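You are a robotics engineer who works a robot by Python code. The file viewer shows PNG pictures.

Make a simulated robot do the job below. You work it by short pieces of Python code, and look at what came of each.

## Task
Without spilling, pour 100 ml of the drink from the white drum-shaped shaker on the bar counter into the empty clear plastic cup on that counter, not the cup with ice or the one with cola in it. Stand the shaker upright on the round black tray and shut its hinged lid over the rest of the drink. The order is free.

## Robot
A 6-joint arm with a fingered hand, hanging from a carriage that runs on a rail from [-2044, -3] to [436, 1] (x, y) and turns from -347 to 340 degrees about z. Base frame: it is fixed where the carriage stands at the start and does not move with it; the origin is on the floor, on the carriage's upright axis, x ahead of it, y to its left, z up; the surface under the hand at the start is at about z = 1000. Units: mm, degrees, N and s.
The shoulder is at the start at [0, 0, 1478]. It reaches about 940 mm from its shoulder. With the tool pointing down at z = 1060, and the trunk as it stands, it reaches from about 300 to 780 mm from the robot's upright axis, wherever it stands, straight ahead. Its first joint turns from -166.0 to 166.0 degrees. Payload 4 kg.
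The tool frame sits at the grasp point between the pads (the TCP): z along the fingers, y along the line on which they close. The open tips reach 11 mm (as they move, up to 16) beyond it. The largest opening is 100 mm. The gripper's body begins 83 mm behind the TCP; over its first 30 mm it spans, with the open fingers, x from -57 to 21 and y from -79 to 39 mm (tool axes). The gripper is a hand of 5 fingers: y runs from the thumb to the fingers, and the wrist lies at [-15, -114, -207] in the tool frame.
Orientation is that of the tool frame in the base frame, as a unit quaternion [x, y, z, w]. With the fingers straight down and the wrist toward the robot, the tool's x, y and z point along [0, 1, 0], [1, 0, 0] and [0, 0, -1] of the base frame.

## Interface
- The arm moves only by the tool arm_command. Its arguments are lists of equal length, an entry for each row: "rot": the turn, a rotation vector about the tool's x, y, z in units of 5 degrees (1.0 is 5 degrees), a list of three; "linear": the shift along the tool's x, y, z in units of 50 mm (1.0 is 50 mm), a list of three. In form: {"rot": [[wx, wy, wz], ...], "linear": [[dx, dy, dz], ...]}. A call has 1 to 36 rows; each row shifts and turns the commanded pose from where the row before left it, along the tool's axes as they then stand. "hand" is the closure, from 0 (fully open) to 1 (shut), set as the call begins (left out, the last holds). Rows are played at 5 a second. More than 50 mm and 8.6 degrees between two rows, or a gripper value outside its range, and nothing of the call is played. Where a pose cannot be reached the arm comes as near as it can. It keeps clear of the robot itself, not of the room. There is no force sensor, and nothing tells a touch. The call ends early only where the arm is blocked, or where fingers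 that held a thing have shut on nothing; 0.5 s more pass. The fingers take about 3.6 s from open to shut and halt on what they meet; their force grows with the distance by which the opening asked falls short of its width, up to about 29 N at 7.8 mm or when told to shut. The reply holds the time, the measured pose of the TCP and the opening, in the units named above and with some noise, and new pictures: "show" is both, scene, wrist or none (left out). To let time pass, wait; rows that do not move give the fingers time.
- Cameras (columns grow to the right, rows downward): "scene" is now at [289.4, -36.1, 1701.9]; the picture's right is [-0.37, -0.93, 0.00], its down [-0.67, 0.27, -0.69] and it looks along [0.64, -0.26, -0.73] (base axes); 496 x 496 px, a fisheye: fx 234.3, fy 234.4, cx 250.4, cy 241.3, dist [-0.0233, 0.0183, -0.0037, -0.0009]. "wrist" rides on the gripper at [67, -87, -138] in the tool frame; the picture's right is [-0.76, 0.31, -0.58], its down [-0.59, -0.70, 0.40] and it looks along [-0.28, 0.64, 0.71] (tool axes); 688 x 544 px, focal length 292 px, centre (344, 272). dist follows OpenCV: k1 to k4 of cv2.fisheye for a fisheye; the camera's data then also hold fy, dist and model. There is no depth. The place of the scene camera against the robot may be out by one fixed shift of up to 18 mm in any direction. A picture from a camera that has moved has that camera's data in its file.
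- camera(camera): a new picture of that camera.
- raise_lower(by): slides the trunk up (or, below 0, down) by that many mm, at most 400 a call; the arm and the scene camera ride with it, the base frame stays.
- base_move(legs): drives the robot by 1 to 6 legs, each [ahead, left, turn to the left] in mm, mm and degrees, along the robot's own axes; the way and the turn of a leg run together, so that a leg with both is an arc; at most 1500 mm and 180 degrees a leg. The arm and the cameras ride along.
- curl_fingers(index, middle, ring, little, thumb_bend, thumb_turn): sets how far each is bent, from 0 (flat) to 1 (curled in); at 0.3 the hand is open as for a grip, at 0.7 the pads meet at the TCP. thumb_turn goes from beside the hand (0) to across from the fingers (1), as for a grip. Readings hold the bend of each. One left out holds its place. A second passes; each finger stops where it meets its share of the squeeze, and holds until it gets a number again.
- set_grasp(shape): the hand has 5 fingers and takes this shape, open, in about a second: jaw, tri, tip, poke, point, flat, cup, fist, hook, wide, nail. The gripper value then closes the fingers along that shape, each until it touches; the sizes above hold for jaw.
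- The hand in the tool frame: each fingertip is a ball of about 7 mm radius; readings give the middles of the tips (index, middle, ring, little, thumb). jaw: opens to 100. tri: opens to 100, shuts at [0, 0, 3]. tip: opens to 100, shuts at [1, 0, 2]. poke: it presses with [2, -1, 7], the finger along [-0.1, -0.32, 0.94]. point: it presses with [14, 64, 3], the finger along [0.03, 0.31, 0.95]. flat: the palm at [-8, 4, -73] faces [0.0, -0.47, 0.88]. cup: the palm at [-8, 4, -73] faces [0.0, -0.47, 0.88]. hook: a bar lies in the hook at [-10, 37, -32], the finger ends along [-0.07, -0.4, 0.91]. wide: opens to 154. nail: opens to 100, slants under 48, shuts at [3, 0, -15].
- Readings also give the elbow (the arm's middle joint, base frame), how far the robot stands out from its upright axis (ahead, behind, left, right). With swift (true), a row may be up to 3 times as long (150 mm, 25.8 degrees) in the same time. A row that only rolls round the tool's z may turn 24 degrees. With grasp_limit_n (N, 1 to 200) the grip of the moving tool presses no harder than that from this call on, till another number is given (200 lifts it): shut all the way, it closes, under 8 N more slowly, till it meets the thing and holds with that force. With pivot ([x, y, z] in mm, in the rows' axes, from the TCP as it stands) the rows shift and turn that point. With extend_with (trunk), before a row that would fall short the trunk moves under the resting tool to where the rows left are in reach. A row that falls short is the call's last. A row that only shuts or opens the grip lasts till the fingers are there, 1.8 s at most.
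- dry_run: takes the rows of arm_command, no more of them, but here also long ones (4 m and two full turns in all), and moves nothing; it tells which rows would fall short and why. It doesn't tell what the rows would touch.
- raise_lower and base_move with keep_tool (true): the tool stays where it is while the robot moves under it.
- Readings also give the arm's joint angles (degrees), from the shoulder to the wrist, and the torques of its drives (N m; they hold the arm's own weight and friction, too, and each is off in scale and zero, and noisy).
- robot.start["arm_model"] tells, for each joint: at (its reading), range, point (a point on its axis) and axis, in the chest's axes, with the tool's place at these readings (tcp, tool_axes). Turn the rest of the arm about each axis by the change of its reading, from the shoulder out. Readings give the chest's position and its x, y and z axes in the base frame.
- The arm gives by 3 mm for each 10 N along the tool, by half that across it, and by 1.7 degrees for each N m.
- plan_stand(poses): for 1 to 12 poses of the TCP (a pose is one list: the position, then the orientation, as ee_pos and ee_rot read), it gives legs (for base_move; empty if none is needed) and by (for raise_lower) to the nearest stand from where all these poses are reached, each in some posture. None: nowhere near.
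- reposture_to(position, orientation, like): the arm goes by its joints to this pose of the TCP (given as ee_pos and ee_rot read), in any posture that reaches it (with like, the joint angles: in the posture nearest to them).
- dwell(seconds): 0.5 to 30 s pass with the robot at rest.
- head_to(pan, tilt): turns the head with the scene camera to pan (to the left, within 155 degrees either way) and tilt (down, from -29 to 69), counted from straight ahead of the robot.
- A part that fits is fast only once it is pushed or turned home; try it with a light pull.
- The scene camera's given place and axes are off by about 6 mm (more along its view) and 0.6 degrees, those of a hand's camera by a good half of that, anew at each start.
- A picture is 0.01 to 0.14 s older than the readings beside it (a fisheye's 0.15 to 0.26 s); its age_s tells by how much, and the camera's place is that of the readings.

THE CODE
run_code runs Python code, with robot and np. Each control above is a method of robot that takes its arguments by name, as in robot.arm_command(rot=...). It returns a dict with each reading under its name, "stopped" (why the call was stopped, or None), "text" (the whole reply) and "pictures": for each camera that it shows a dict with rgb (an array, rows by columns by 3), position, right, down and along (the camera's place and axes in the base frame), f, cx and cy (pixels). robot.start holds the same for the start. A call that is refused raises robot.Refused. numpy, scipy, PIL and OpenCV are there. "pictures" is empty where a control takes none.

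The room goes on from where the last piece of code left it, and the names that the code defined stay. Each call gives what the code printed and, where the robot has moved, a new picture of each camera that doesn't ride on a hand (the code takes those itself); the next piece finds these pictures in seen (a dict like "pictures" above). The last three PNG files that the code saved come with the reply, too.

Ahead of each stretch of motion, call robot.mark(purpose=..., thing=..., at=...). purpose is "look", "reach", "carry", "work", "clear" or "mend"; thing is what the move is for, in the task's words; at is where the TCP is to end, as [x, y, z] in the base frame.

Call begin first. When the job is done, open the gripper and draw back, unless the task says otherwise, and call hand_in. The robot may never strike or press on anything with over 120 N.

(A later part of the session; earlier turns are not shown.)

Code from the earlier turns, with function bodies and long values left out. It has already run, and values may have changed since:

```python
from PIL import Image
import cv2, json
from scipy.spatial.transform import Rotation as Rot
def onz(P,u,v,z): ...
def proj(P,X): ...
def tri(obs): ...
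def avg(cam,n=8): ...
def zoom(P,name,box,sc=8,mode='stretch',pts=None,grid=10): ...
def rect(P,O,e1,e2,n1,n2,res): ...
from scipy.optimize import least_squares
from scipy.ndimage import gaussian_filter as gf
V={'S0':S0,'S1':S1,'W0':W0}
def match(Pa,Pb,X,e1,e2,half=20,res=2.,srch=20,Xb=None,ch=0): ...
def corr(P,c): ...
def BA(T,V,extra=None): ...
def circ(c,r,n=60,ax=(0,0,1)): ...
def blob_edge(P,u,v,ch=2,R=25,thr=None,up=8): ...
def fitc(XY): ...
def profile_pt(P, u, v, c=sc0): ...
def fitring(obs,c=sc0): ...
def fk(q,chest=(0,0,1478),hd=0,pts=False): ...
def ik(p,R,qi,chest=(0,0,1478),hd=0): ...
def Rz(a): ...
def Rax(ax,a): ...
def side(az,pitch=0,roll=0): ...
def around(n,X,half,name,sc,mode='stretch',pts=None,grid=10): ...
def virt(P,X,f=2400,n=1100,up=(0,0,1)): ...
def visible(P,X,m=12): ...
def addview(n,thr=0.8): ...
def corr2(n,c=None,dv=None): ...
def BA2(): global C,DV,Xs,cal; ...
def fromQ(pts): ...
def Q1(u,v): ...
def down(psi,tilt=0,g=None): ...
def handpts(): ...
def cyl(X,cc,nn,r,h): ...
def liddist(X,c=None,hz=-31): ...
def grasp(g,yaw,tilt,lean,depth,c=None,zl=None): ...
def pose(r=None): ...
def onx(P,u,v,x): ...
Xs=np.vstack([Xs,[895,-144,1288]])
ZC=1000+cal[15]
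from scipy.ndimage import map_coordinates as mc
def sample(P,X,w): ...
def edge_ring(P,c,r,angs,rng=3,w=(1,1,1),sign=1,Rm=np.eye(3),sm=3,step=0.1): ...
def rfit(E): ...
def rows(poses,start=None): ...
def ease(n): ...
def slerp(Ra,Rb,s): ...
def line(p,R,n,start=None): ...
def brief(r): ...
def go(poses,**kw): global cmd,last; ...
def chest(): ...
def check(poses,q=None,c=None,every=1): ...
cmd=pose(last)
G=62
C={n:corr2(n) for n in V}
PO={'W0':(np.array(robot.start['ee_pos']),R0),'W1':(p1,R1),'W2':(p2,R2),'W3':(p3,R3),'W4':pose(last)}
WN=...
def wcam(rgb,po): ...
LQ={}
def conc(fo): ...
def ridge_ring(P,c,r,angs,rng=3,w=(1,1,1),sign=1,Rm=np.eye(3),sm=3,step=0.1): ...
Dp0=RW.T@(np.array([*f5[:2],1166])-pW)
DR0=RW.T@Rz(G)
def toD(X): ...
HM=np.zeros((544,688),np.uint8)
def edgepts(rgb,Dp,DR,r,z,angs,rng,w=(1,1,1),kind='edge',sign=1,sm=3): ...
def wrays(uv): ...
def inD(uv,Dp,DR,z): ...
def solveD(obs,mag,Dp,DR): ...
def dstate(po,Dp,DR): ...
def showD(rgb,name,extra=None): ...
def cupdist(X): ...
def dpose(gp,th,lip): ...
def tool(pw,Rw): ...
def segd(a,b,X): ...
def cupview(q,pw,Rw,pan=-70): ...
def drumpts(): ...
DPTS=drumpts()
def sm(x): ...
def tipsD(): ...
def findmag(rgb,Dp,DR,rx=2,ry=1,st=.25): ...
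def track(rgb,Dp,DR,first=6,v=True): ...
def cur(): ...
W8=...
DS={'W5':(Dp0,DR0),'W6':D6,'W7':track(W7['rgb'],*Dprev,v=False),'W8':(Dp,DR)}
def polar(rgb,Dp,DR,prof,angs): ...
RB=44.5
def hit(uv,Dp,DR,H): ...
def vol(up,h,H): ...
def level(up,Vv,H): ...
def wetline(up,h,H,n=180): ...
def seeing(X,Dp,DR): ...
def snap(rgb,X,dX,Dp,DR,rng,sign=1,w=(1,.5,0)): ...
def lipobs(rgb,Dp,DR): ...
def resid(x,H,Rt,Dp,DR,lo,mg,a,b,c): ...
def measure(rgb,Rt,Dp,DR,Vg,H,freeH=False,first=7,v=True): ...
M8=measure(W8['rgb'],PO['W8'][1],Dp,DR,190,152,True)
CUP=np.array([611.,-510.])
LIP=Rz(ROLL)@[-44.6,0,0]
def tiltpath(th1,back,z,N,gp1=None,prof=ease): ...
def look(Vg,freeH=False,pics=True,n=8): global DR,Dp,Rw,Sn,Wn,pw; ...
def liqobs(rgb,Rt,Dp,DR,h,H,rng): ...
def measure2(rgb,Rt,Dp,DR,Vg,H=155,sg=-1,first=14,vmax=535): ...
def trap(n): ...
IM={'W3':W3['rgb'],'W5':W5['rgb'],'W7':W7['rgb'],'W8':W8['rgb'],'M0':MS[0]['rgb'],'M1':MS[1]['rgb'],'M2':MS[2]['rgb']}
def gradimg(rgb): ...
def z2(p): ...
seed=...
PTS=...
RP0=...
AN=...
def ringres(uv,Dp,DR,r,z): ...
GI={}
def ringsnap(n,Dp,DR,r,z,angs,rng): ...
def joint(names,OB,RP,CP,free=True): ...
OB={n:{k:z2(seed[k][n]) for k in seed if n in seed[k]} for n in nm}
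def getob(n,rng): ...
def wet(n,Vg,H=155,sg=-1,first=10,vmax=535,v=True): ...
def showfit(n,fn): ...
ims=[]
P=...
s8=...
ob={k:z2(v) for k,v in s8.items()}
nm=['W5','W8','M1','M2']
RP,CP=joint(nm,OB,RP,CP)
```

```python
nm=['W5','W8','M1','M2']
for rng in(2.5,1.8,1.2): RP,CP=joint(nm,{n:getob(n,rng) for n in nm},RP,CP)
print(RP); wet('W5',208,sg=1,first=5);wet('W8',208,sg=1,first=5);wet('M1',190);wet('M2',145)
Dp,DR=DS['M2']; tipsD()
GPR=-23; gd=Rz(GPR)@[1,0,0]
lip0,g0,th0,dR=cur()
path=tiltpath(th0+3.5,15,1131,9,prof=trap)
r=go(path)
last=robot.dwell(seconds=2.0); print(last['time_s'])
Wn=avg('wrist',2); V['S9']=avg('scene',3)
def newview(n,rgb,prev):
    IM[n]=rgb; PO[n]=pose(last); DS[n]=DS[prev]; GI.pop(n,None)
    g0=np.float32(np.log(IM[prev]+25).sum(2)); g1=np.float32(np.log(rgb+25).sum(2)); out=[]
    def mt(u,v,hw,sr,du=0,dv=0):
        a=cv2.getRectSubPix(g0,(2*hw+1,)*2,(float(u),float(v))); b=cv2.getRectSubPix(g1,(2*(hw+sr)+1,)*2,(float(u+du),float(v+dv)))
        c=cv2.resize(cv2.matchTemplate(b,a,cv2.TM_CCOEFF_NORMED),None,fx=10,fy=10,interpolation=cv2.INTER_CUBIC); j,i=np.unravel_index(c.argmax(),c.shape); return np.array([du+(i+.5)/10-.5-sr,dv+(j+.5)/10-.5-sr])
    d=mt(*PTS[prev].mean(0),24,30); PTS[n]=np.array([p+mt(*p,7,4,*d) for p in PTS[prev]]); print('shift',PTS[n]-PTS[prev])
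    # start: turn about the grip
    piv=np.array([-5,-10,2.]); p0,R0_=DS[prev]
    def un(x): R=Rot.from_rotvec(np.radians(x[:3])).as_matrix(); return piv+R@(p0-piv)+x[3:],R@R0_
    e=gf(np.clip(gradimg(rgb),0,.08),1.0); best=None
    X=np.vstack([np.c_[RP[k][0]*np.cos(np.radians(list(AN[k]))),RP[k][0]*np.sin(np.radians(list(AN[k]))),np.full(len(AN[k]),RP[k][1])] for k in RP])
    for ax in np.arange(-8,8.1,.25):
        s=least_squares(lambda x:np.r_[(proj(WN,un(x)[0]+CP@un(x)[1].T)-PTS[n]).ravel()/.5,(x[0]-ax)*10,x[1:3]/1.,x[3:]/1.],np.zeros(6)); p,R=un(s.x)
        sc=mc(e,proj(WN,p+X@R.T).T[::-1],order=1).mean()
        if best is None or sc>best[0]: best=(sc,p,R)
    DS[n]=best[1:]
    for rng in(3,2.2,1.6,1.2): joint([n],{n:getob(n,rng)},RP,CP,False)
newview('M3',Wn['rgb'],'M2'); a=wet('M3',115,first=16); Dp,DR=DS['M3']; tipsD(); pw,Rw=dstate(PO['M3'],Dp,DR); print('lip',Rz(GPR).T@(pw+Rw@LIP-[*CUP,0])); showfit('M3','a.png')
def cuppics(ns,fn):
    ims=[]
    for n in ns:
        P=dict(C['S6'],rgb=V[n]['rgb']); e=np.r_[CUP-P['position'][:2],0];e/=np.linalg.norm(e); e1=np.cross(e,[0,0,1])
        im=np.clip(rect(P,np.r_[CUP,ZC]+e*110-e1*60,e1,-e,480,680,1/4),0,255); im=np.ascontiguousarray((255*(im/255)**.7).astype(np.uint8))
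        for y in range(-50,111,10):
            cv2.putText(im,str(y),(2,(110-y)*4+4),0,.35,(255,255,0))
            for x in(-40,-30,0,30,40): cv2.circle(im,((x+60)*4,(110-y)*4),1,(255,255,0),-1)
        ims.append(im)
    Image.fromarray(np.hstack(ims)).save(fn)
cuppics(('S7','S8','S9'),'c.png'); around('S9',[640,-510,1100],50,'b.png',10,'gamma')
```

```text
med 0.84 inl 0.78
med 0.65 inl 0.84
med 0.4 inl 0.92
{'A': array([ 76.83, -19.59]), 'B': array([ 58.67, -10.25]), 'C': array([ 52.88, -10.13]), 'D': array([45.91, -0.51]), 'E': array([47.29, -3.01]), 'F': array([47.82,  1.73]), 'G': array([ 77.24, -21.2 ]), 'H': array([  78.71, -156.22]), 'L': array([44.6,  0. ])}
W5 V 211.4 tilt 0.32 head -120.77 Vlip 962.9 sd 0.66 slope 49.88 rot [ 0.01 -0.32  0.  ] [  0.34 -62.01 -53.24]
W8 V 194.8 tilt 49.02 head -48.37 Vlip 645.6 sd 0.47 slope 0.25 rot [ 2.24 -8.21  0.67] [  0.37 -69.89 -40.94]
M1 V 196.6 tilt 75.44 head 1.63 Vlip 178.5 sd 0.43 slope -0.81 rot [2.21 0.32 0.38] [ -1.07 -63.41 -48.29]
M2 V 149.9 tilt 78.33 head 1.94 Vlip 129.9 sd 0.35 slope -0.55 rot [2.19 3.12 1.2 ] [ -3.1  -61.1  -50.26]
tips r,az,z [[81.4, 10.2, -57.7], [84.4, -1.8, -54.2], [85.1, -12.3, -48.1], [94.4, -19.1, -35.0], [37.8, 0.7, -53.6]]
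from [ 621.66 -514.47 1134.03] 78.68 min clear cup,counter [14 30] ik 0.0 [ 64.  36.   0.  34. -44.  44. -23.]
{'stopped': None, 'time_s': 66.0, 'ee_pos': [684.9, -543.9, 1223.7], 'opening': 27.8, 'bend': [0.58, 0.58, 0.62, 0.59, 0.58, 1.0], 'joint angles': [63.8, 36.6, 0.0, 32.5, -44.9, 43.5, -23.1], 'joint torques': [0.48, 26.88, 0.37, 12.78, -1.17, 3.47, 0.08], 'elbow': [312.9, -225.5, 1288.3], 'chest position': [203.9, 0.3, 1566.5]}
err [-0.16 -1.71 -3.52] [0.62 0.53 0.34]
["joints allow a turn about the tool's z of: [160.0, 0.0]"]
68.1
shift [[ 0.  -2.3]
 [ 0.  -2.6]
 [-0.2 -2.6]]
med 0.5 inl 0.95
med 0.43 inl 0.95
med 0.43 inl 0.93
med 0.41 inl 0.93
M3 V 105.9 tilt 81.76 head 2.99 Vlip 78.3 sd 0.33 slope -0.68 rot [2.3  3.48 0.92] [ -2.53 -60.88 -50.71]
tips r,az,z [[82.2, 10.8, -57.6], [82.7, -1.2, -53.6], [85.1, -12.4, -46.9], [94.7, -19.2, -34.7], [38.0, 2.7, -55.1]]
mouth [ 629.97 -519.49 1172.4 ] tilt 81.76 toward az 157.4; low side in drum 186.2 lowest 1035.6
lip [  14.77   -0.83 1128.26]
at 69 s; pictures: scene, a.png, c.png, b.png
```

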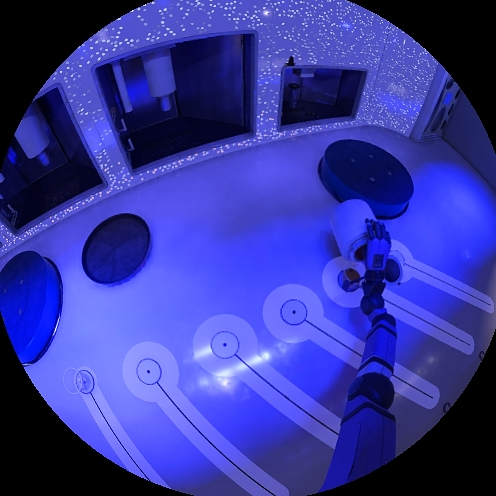

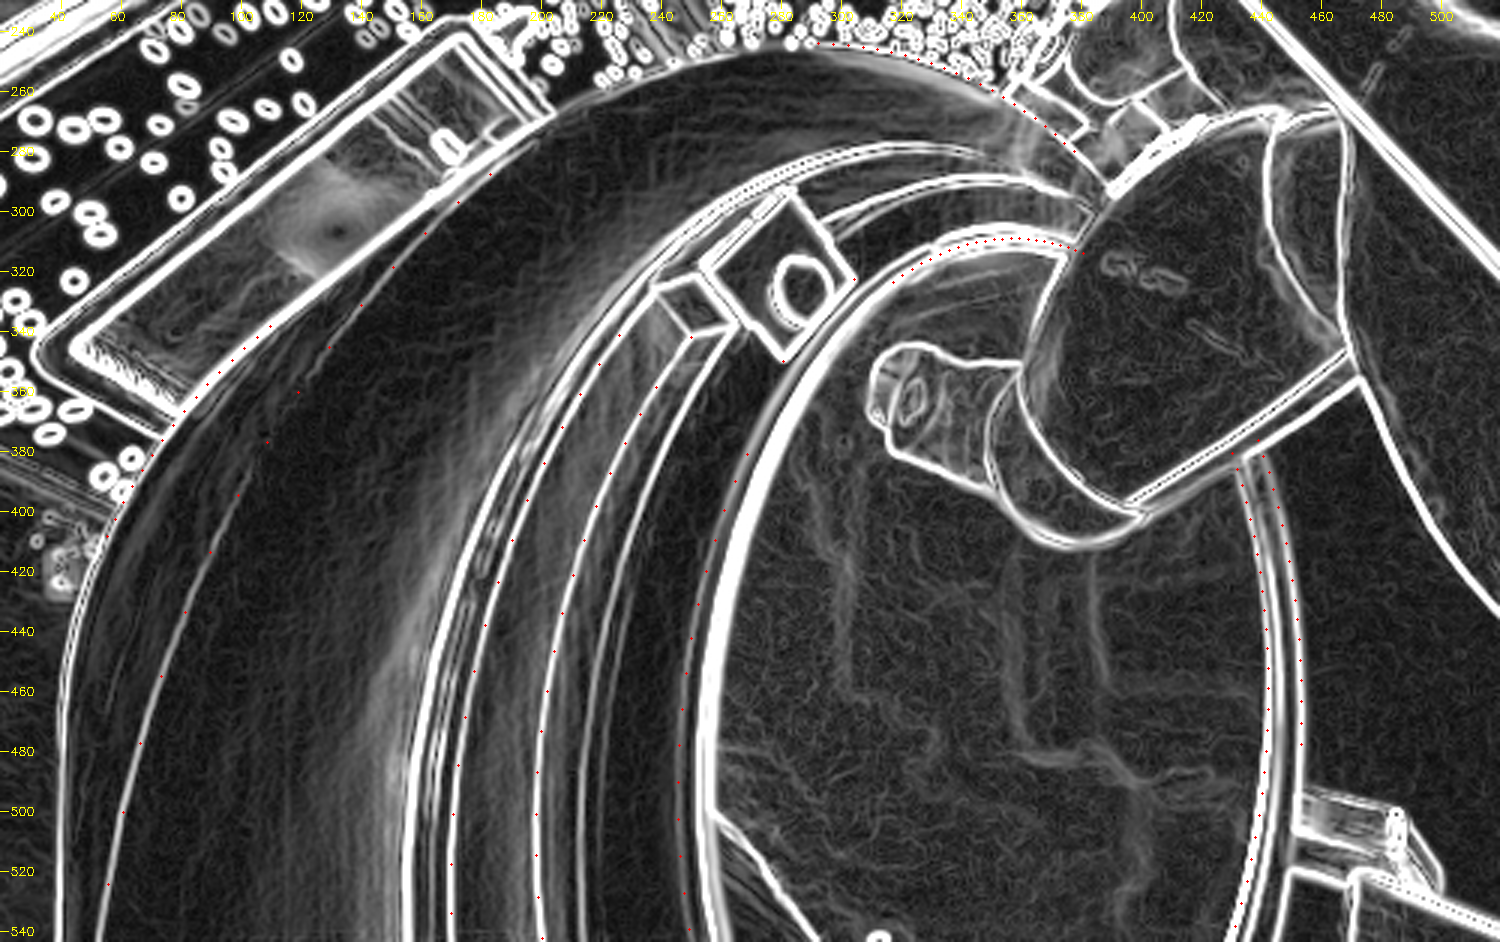

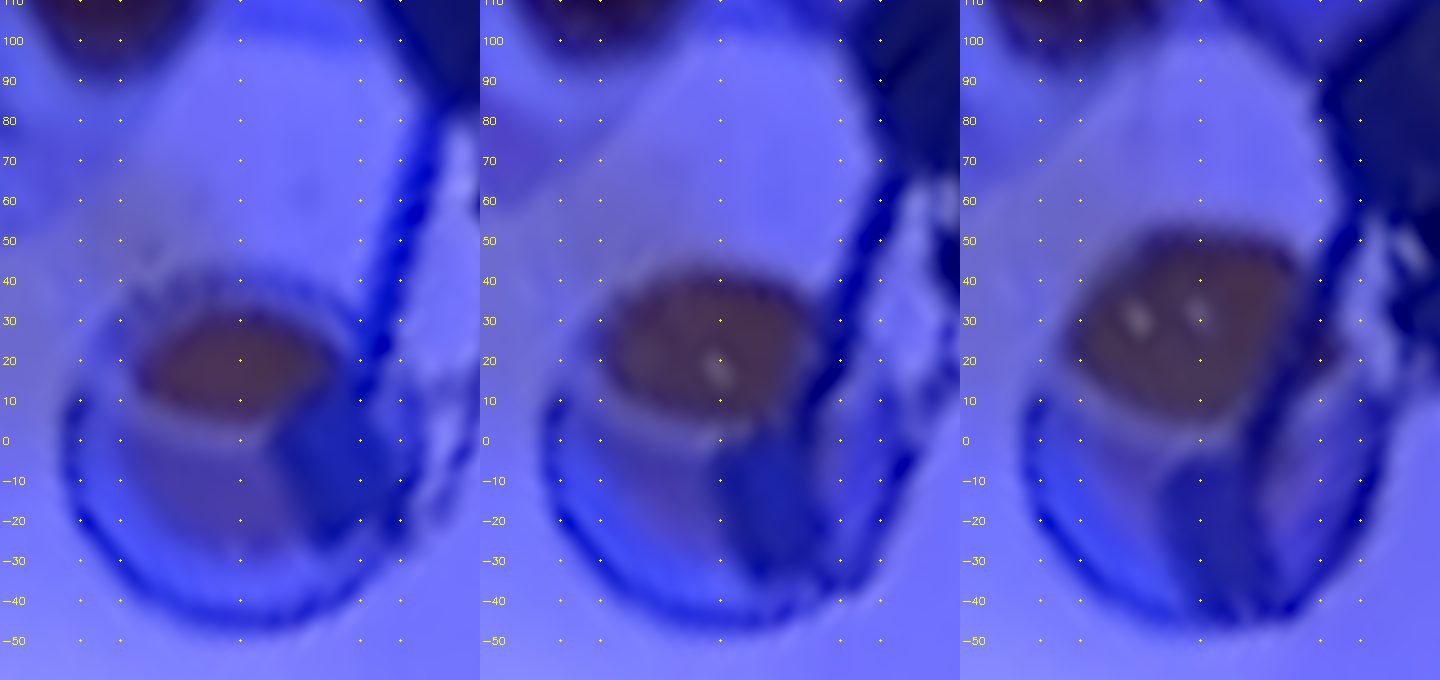

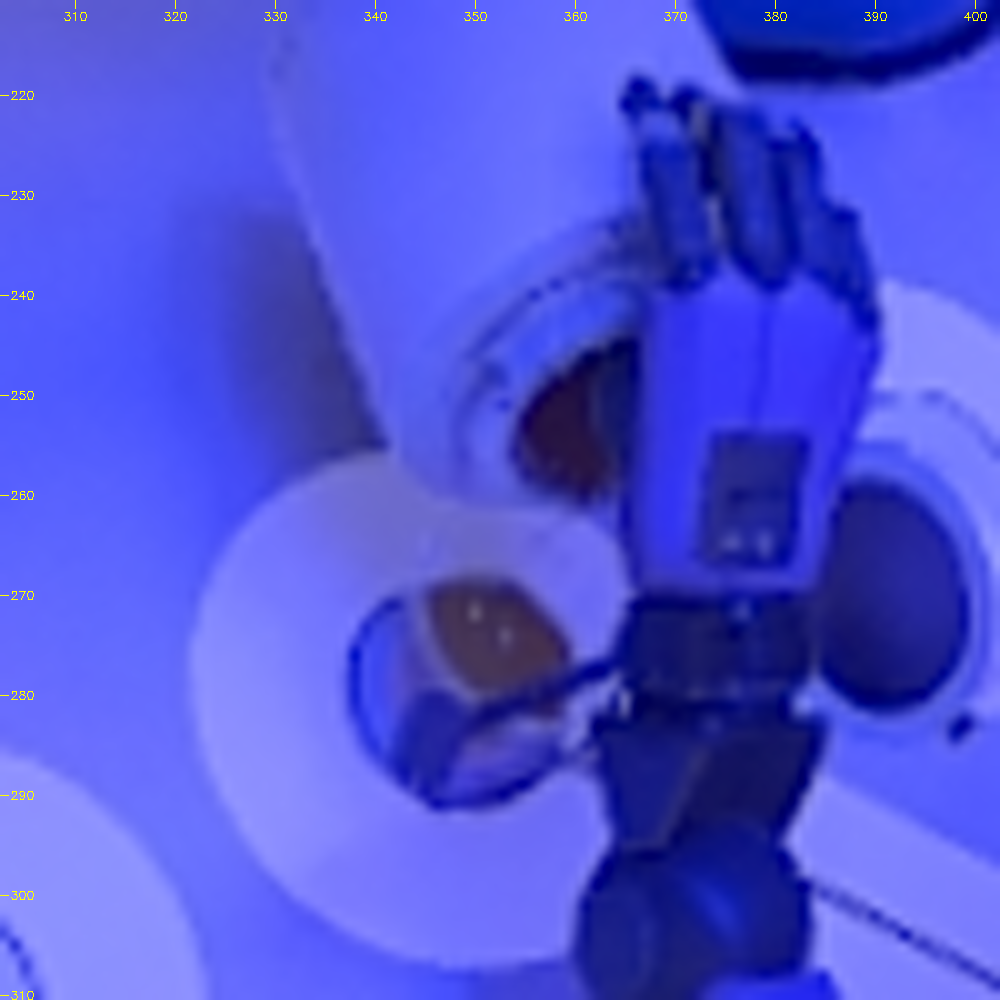

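```python
def prof(n):
    v=np.array([2,3,3.3,3.3,3.3,3.3,3.3,3.2,2.8,2.2,1.5,.7]); return np.cumsum(v)/v.sum()
path=tiltpath(45,22,1222,12,prof=prof)
r=go(path)
last=robot.dwell(seconds=1.0)
Wn=avg('wrist',8); V['S10']=avg('scene',16); IM['M4']=Wn['rgb'];PO['M4']=pose(last)
cuppics(('S6','S9','S10'),'c.png'); around('S10',[640,-510,1100],55,'b.png',10,'gamma')
zoom(Wn,'a.png',(20,230,520,544),3,'gamma',grid=20)
```

```text
from [ 624.63 -514.83 1131.26] 81.84 min clear cup,counter [18 34] ik 0.0 [ 59.  36.   0.  68. -33. -20.  -3.]
{'stopped': None, 'time_s': 75.3, 'ee_pos': [731.7, -564.3, 1256.1], 'opening': 27.4, 'bend': [0.57, 0.58, 0.62, 0.59, 0.58, 1.0], 'joint angles': [59.4, 36.6, 0.0, 66.6, -33.3, -19.8, -3.2], 'joint torques': [-0.18, 28.35, 0.13, 13.62, 0.83, 3.33, -0.06], 'elbow': [330.2, -215.9, 1292.4], 'chest position': [204.0, 0.3, 1566.5]}
err [-0.9  -1.38 -2.93] [ 0.24 -0.24  0.11]
["joints allow a turn about the tool's z of: [150.0, -50.0]"]
at 76 s; pictures: scene, c.png, b.png, a.png
```

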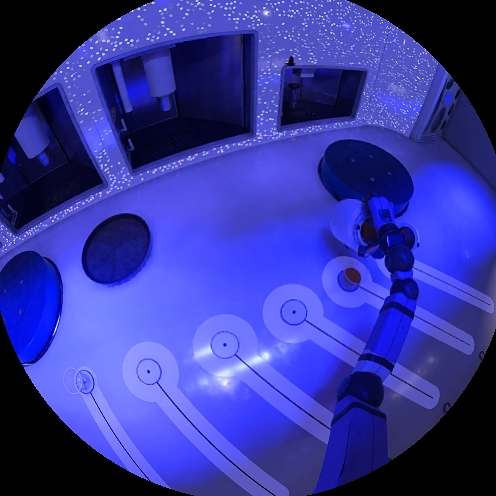

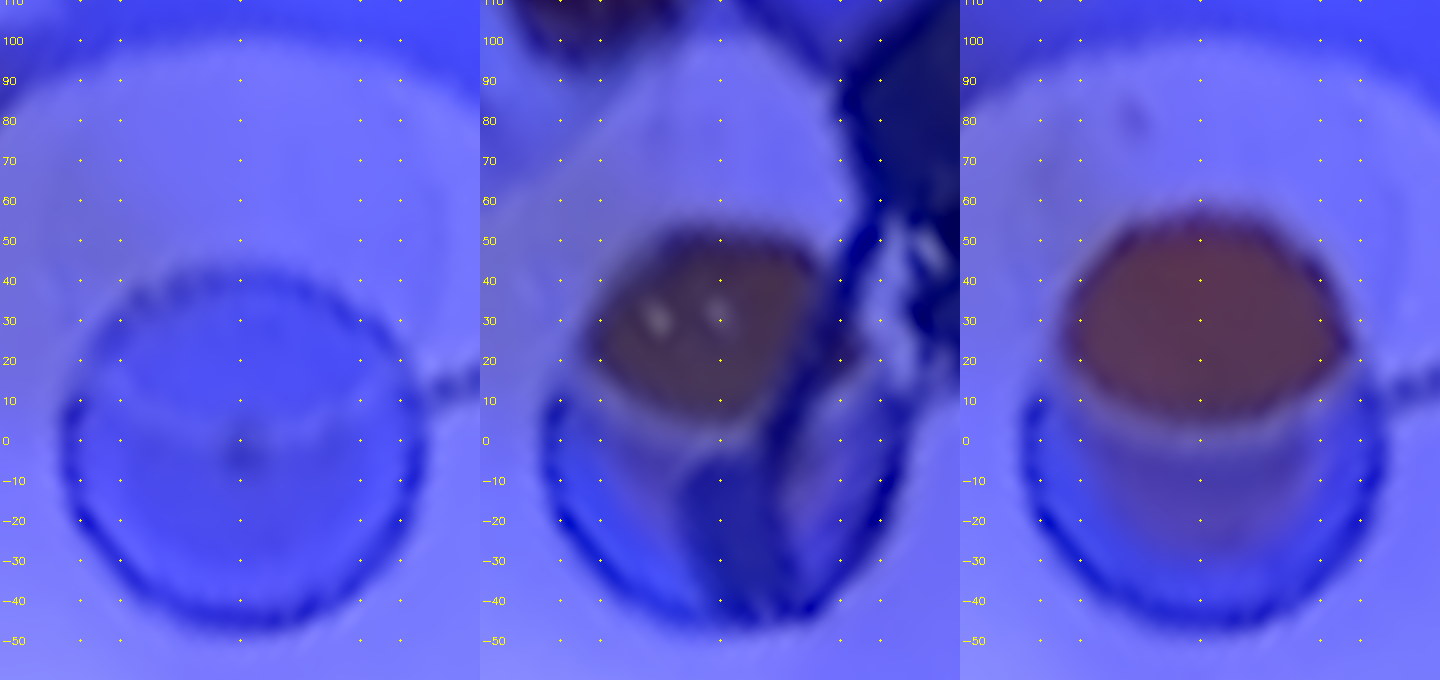

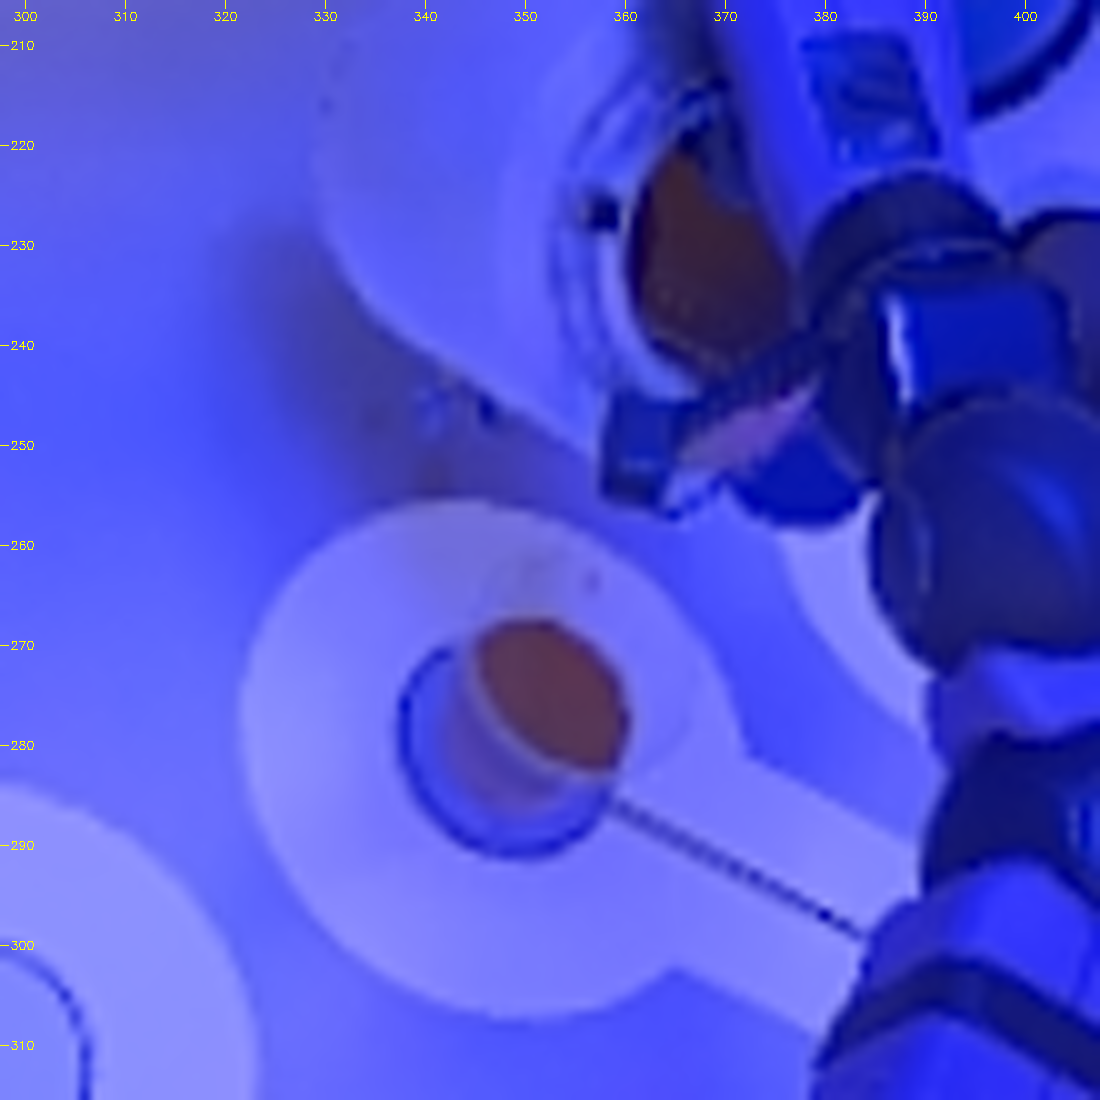

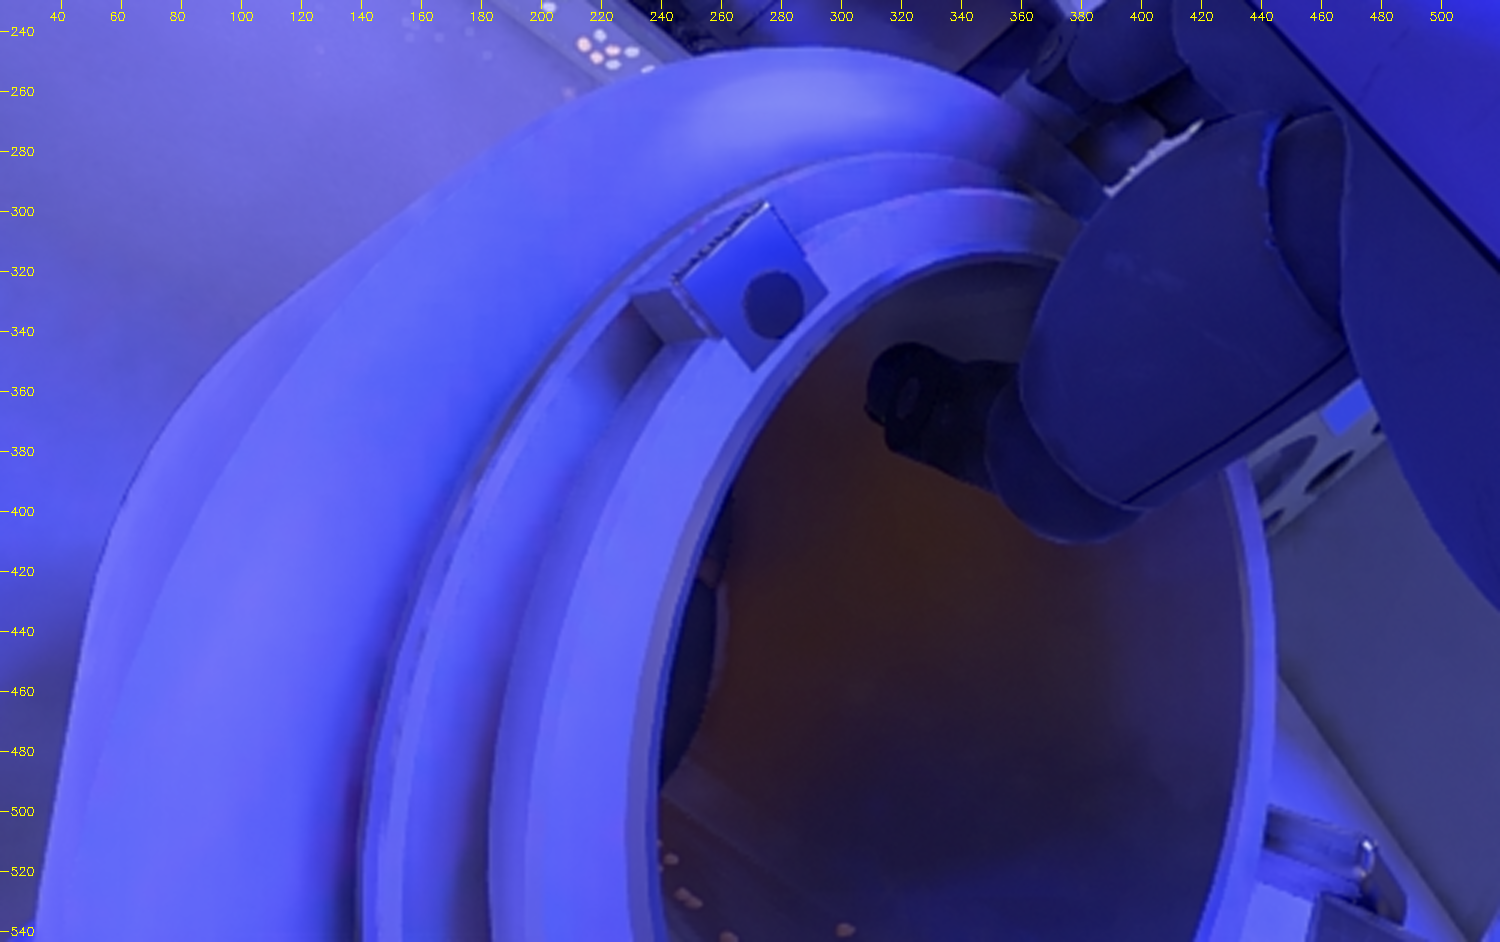

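```python
newview('M4',IM['M4'],'M1'); wet('M4',100,sg=1,first=5); Dp,DR=DS['M4']; tipsD(); pw,Rw=dstate(PO['M4'],Dp,DR)
up=(PO['M4'][1]@DR).T@[0,0,1]
zoom(dict(rgb=IM['M4']*[5,7,3]),'a.png',(220,385,300,510),9,None,grid=10,pts=proj(WN,Dp+np.vstack([np.vstack(wetline(up,level(up,v,155),155,240)) for v in(80,100)])@DR.T))
addview('S10');BA2()
P=C['S10']; dotc=Xs[2][:2]; az=np.degrees(np.arctan2(*(dotc-P['position'][:2])[::-1]))
for w in((0,0,1),(1,1,1),(0,1,0)):
    E,st=edge_ring(P,[*dotc,1037],35,np.arange(az-80,az+81,4),6,w=w,sm=6); uv=proj(P,E)
    print(w,[(z,fitc(np.array([onz(P,*x,z) for x in uv]))) for z in(1032,1036,1040)])
print(dotc)
a=np.hstack([V[n]['rgb'][222:315,312:382] for n in('S3','S6','S10')]); zoom(dict(rgb=a),'b.png',(0,0,210,93),8,'stretch',grid=0)
```

```text
shift [[ 0.8 -1.1]
 [ 1.1 -1.6]
 [ 1.  -1.2]]
med 0.71 inl 0.8
med 0.58 inl 0.9
med 0.55 inl 0.99
med 0.47 inl 0.99
M4 V 100.0 tilt 47.64 head -64.76 Vlip 660.8 sd 0.24 slope 0.67 rot [ 3.07  0.74 -0.04] [ -0.96 -63.14 -47.47]
tips r,az,z [[81.6, 9.7, -58.3], [82.7, -1.2, -54.2], [85.2, -12.2, -47.3], [95.9, -18.7, -35.3], [37.9, 1.7, -53.6]]
mouth [ 660.7  -531.7  1246.96] tilt 47.64 toward az 157.9; low side in drum 187.2 lowest 1054.0
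S10 tracks 23
cal [ 2.08  0.59  7.51  0.63  0.32  0.17  4.88 -6.5  -6.87 -0.23  0.59  0.87  0.   -0.12  0.2   4.41] 
sd [1.14 2.55 3.19 0.07 0.1  0.12 2.72 2.3  4.18 1.35 1.51 2.6  0.11 0.09 0.12 2.61] rms 0.29619180716042876 1.5814965717911194
[[ 605.07  -13.07 1004.25]
 [ 606.22 -264.32 1004.57]
 [ 610.17 -509.74 1004.42]
 [ 636.02  541.74 1004.42]]
(0, 0, 1) [(1032, array([ 610.79, -512.51,   36.09,    0.37])), (1036, array([ 610.09, -509.93,   35.89,    0.37])), (1040, array([ 609.4 , -507.36,   35.69,    0.37]))]
(1, 1, 1) [(1032, array([ 610.79, -512.55,   36.17,    0.39])), (1036, array([ 610.1 , -509.98,   35.97,    0.39])), (1040, array([ 609.41, -507.41,   35.77,    0.39]))]
(0, 1, 0) [(1032, array([ 610.79, -512.57,   36.21,    0.4 ])), (1036, array([ 610.09, -510.  ,   36.01,    0.4 ])), (1040, array([ 609.4 , -507.43,   35.81,    0.4 ]))]
[ 610.17 -509.74]
at 76 s; pictures: a.png, b.png
```

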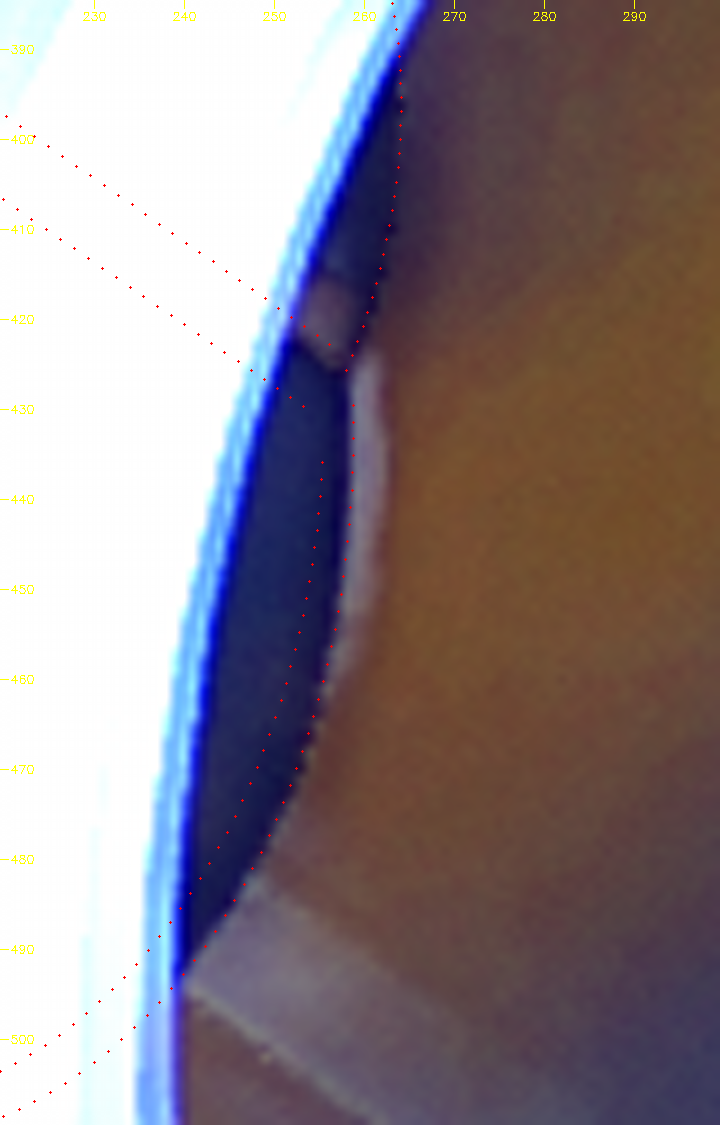

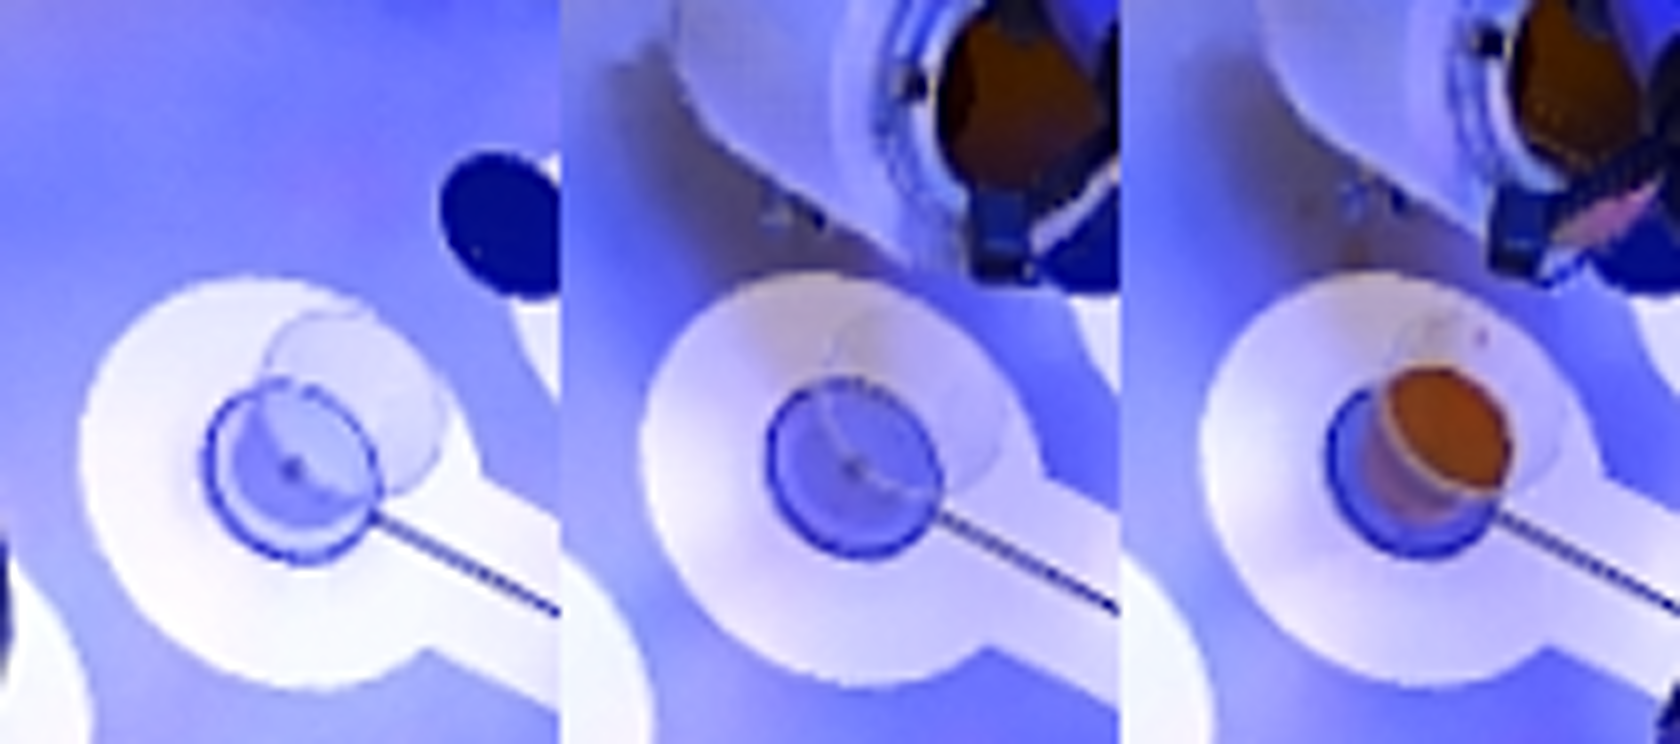

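```python
TR=np.array([1132,281.])
for n in('W1','W2','W5'):
    P=wcam(V[n]['rgb'],PO[n]); az=np.degrees(np.arctan2(*(TR-P['position'][:2])[::-1]))
    angs=np.arange(az-100,az+101,4) if n=='W1' else np.arange(az-5,az+100,3)
    E,st=edge_ring(P,[*TR,1009],160,angs,9,w=(1,1,1),sign=-1,sm=10); f,m=rfit(E); uv=proj(P,E[m])
    print(n,m.sum(),[(z,fitc(np.array([onz(P,*x,z) for x in uv]))) for z in(1005,1009,1013)]); LQ['t'+n]=(P,uv)
s=least_squares(lambda x:[np.linalg.norm(onz(P,*u,x[2])[:2]-x[:2])-x[3] for P,uv in(LQ['t'+n] for n in('W1','W2','W5')) for u in uv],[*TR,1009,160],loss='soft_l1'); print('tray floor',s.x,np.std(s.fun))
for nme,(dp,dr) in(('now',DS['M4']),('sag',DS['W8'])):
  for cz in(1566,1480,1400):
    o=[]
    for d in(0,20,40,60):
        c=TR-d*(Rz(22)@[1,0,0])[:2]; R=Rz(14)@dr.T; p=np.r_[c,1171]-R@dp; q,e=ik(p,R,[-22,70,0,20,0,-55,0],(434,0,cz)); o.append((q[[3,4,5]].round().tolist(),round(e)))
    print(nme,cz,o,'wrist in drum',dr.T@(np.array([-15,-114,-207])-dp))
```

```text
W1 41 [(1005, array([1130.6 ,  281.96,  160.2 ,    1.24])), (1009, array([1127.63,  281.71,  158.94,    1.23])), (1013, array([1124.66,  281.46,  157.67,    1.22]))]
W2 33 [(1005, array([1134.17,  296.41,  146.38,    1.94])), (1009, array([1130.29,  292.64,  144.85,    1.92])), (1013, array([1126.4 ,  288.86,  143.32,    1.9 ]))]
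W5 29 [(1005, array([1135.49,  279.66,  163.52,    0.24])), (1009, array([1128.9 ,  273.46,  160.79,    0.24])), (1013, array([1122.32,  267.25,  158.07,    0.23]))]
tray floor [1131.46  281.36 1006.85  158.03] 1.7941987676007358
now 1566 [([12.0, 9.0, -40.0], 42), ([12.0, 9.0, -41.0], 25), ([12.0, 10.0, -43.0], 9), ([30.0, 13.0, -53.0], 0)] wrist in drum [-40.48   6.67 162.94]
now 1480 [([12.0, 11.0, -48.0], 22), ([12.0, 12.0, -50.0], 6), ([33.0, 17.0, -61.0], 0), ([46.0, 22.0, -67.0], 0)] wrist in drum [-40.48   6.67 162.94]
now 1400 [([11.0, 13.0, -55.0], 12), ([24.0, 18.0, -63.0], 0), ([40.0, 27.0, -71.0], 0), ([48.0, 37.0, -75.0], 0)] wrist in drum [-40.48   6.67 162.94]
sag 1566 [([12.0, 7.0, -48.0], 65), ([12.0, 8.0, -49.0], 48), ([12.0, 8.0, -50.0], 32), ([12.0, 9.0, -52.0], 16)] wrist in drum [ -6.59   5.8  172.29]
sag 1480 [([12.0, 9.0, -55.0], 47), ([12.0, 9.0, -57.0], 31), ([12.0, 10.0, -59.0], 15), ([19.0, 13.0, -64.0], 0)] wrist in drum [ -6.59   5.8  172.29]
sag 1400 [([11.0, 11.0, -62.0], 38), ([11.0, 12.0, -64.0], 22), ([11.0, 14.0, -65.0], 6), ([29.0, 26.0, -75.0], 0)] wrist in drum [ -6.59   5.8  172.29]
at 76 s; pictures: none, as the robot has not moved
```

```python
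TR=np.array([1131,281.]); ZT=1008.
Dpf,DRf=DS['M4']; DRf=DRf@Rax([0,1,0],-1.5)
GT=14; cT=TR-27*(Rz(22)@[1,0,0])[:2]
RT=Rz(GT)@DRf.T; pT=np.r_[cT,ZT+161.5]-RT@Dpf
print(pT,[ik(pT+[0,0,dz],RT,[-22,70,0,20,0,-55,0],(432,0,1436)) for dz in(0,40)])
pA=pT+[-228,0,130+40]-12*(Rz(GT)@[1,0,0])
p0,R0_=cmd; N=36; path=[];info=[]
def pol(p): return np.hypot(p[0]-204,p[1]),np.degrees(np.arctan2(p[1],p[0]-204))
(r0,a0),(r1,a1)=pol(p0),pol(pA)
for i in range(1,N+1):
    t=i/N; s=sm((t-.05)/.95); rr_=r0+(r1-r0)*s-25*np.sin(np.pi*s)**2; aa=np.radians(a0+(a1-a0)*s)
    z=p0[2]+25*sm(t/.25)+(pA[2]-p0[2]-25)*sm((t-.4)/.6)
    p=np.array([204+rr_*np.cos(aa),rr_*np.sin(aa),z]); R=slerp(R0_,RT,sm((t-.12)/.88)); path.append((p,R))
    X=DPTS@(R@DR).T+p+R@Dp; info.append((round(cupdist(X)),round(X[:,2].min()-ZC)))
w,_=check(path,every=5); print(np.min(info,0),info[-1],w); d=robot.dry_run(**rows(path))['text']; print(d)
if w<1 and np.min(info)>20 and d.startswith('every'):
    robot.mark(purpose='carry',thing='white drum-shaped shaker',at=pT.round().tolist())
    r=go(path)
    Wn=avg('wrist',8); V['S11']=avg('scene',12)
    zoom(Wn,'a.png',(0,0,688,544),2,'gamma',grid=50)
    a=[V[n]['rgb'][222:315,305:385] for n in('S3','S11')]; zoom(dict(rgb=np.hstack(a)),'b.png',(0,0,160,93),9,'stretch',grid=0)
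```

```text
[1161.49  289.12 1116.34] [(array([-24.55,  71.9 ,   0.  ,  20.65,  15.21, -60.07, -19.88]), np.float64(1.4796074103560546e-13)), (array([-25.01,  72.6 ,   0.  ,  26.22,  19.42, -66.05, -24.09]), np.float64(3.23221666165983e-13))]
0 [ 733. -563. 1260.] [ 59.  36.   0.  68. -33. -21.  -3.] 0.0 elbow [ 332. -215. 1290.]
5 [ 760. -536. 1278.] [ 55.  36.   0.  72. -30. -25.  -2.] 0.0 elbow [ 345. -203. 1287.]
10 [ 834. -434. 1284.] [ 42.  35.   0.  78. -22. -36.  -4.] 0.0 elbow [ 382. -164. 1283.]
15 [ 904. -271. 1284.] [ 25.  36.   0.  83. -11. -51. -11.] 0.0 elbow [ 428. -103. 1286.]
20 [ 949.  -82. 1285.] [  4.  42.   0.  78.   9. -64. -25.] 0.0 elbow [ 479.  -21. 1315.]
25 [ 961.  101. 1285.] [-12.  54.   0.  61.  27. -70. -36.] 0.0 elbow [ 518.   69. 1377.]
30 [ 939.  236. 1286.] [-23.  64.   0.  43.  28. -71. -34.] 0.0 elbow [ 528.  134. 1438.]
35 [ 922.  286. 1286.] [-26.  68.   0.  36.  25. -71. -30.] 0.0 elbow [ 527.  156. 1463.]
[24 53] (697, 172) 1.7016908882146113e-11
every row is in reach
fingertips at the last pose, as now bent (base frame): [[938.0, 299.0, 1280.0], [944.0, 285.0, 1283.0], [948.0, 269.0, 1291.0], [959.0, 259.0, 1303.0], [900.0, 276.0, 1286.0]]
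{'stopped': None, 'time_s': 83.8, 'ee_pos': [921.0, 285.4, 1286.9], 'opening': 25.8, 'bend': [0.56, 0.57, 0.61, 0.59, 0.59, 1.0], 'joint angles': [-25.6, 67.3, 0.0, 37.5, 24.6, -71.4, -29.2], 'joint torques': [0.6, 32.63, 0.17, 12.29, -0.32, 1.13, -0.09], 'elbow': [527.2, 157.3, 1455.9], 'chest position': [203.9, -0.3, 1566.5]}
err [-0.85 -0.81  0.56] [ 0.46 -0.21  0.17]
["joints allow a turn about the tool's z of: [20.0, 0.0]"]
at 84 s; pictures: scene, a.png, b.png
```

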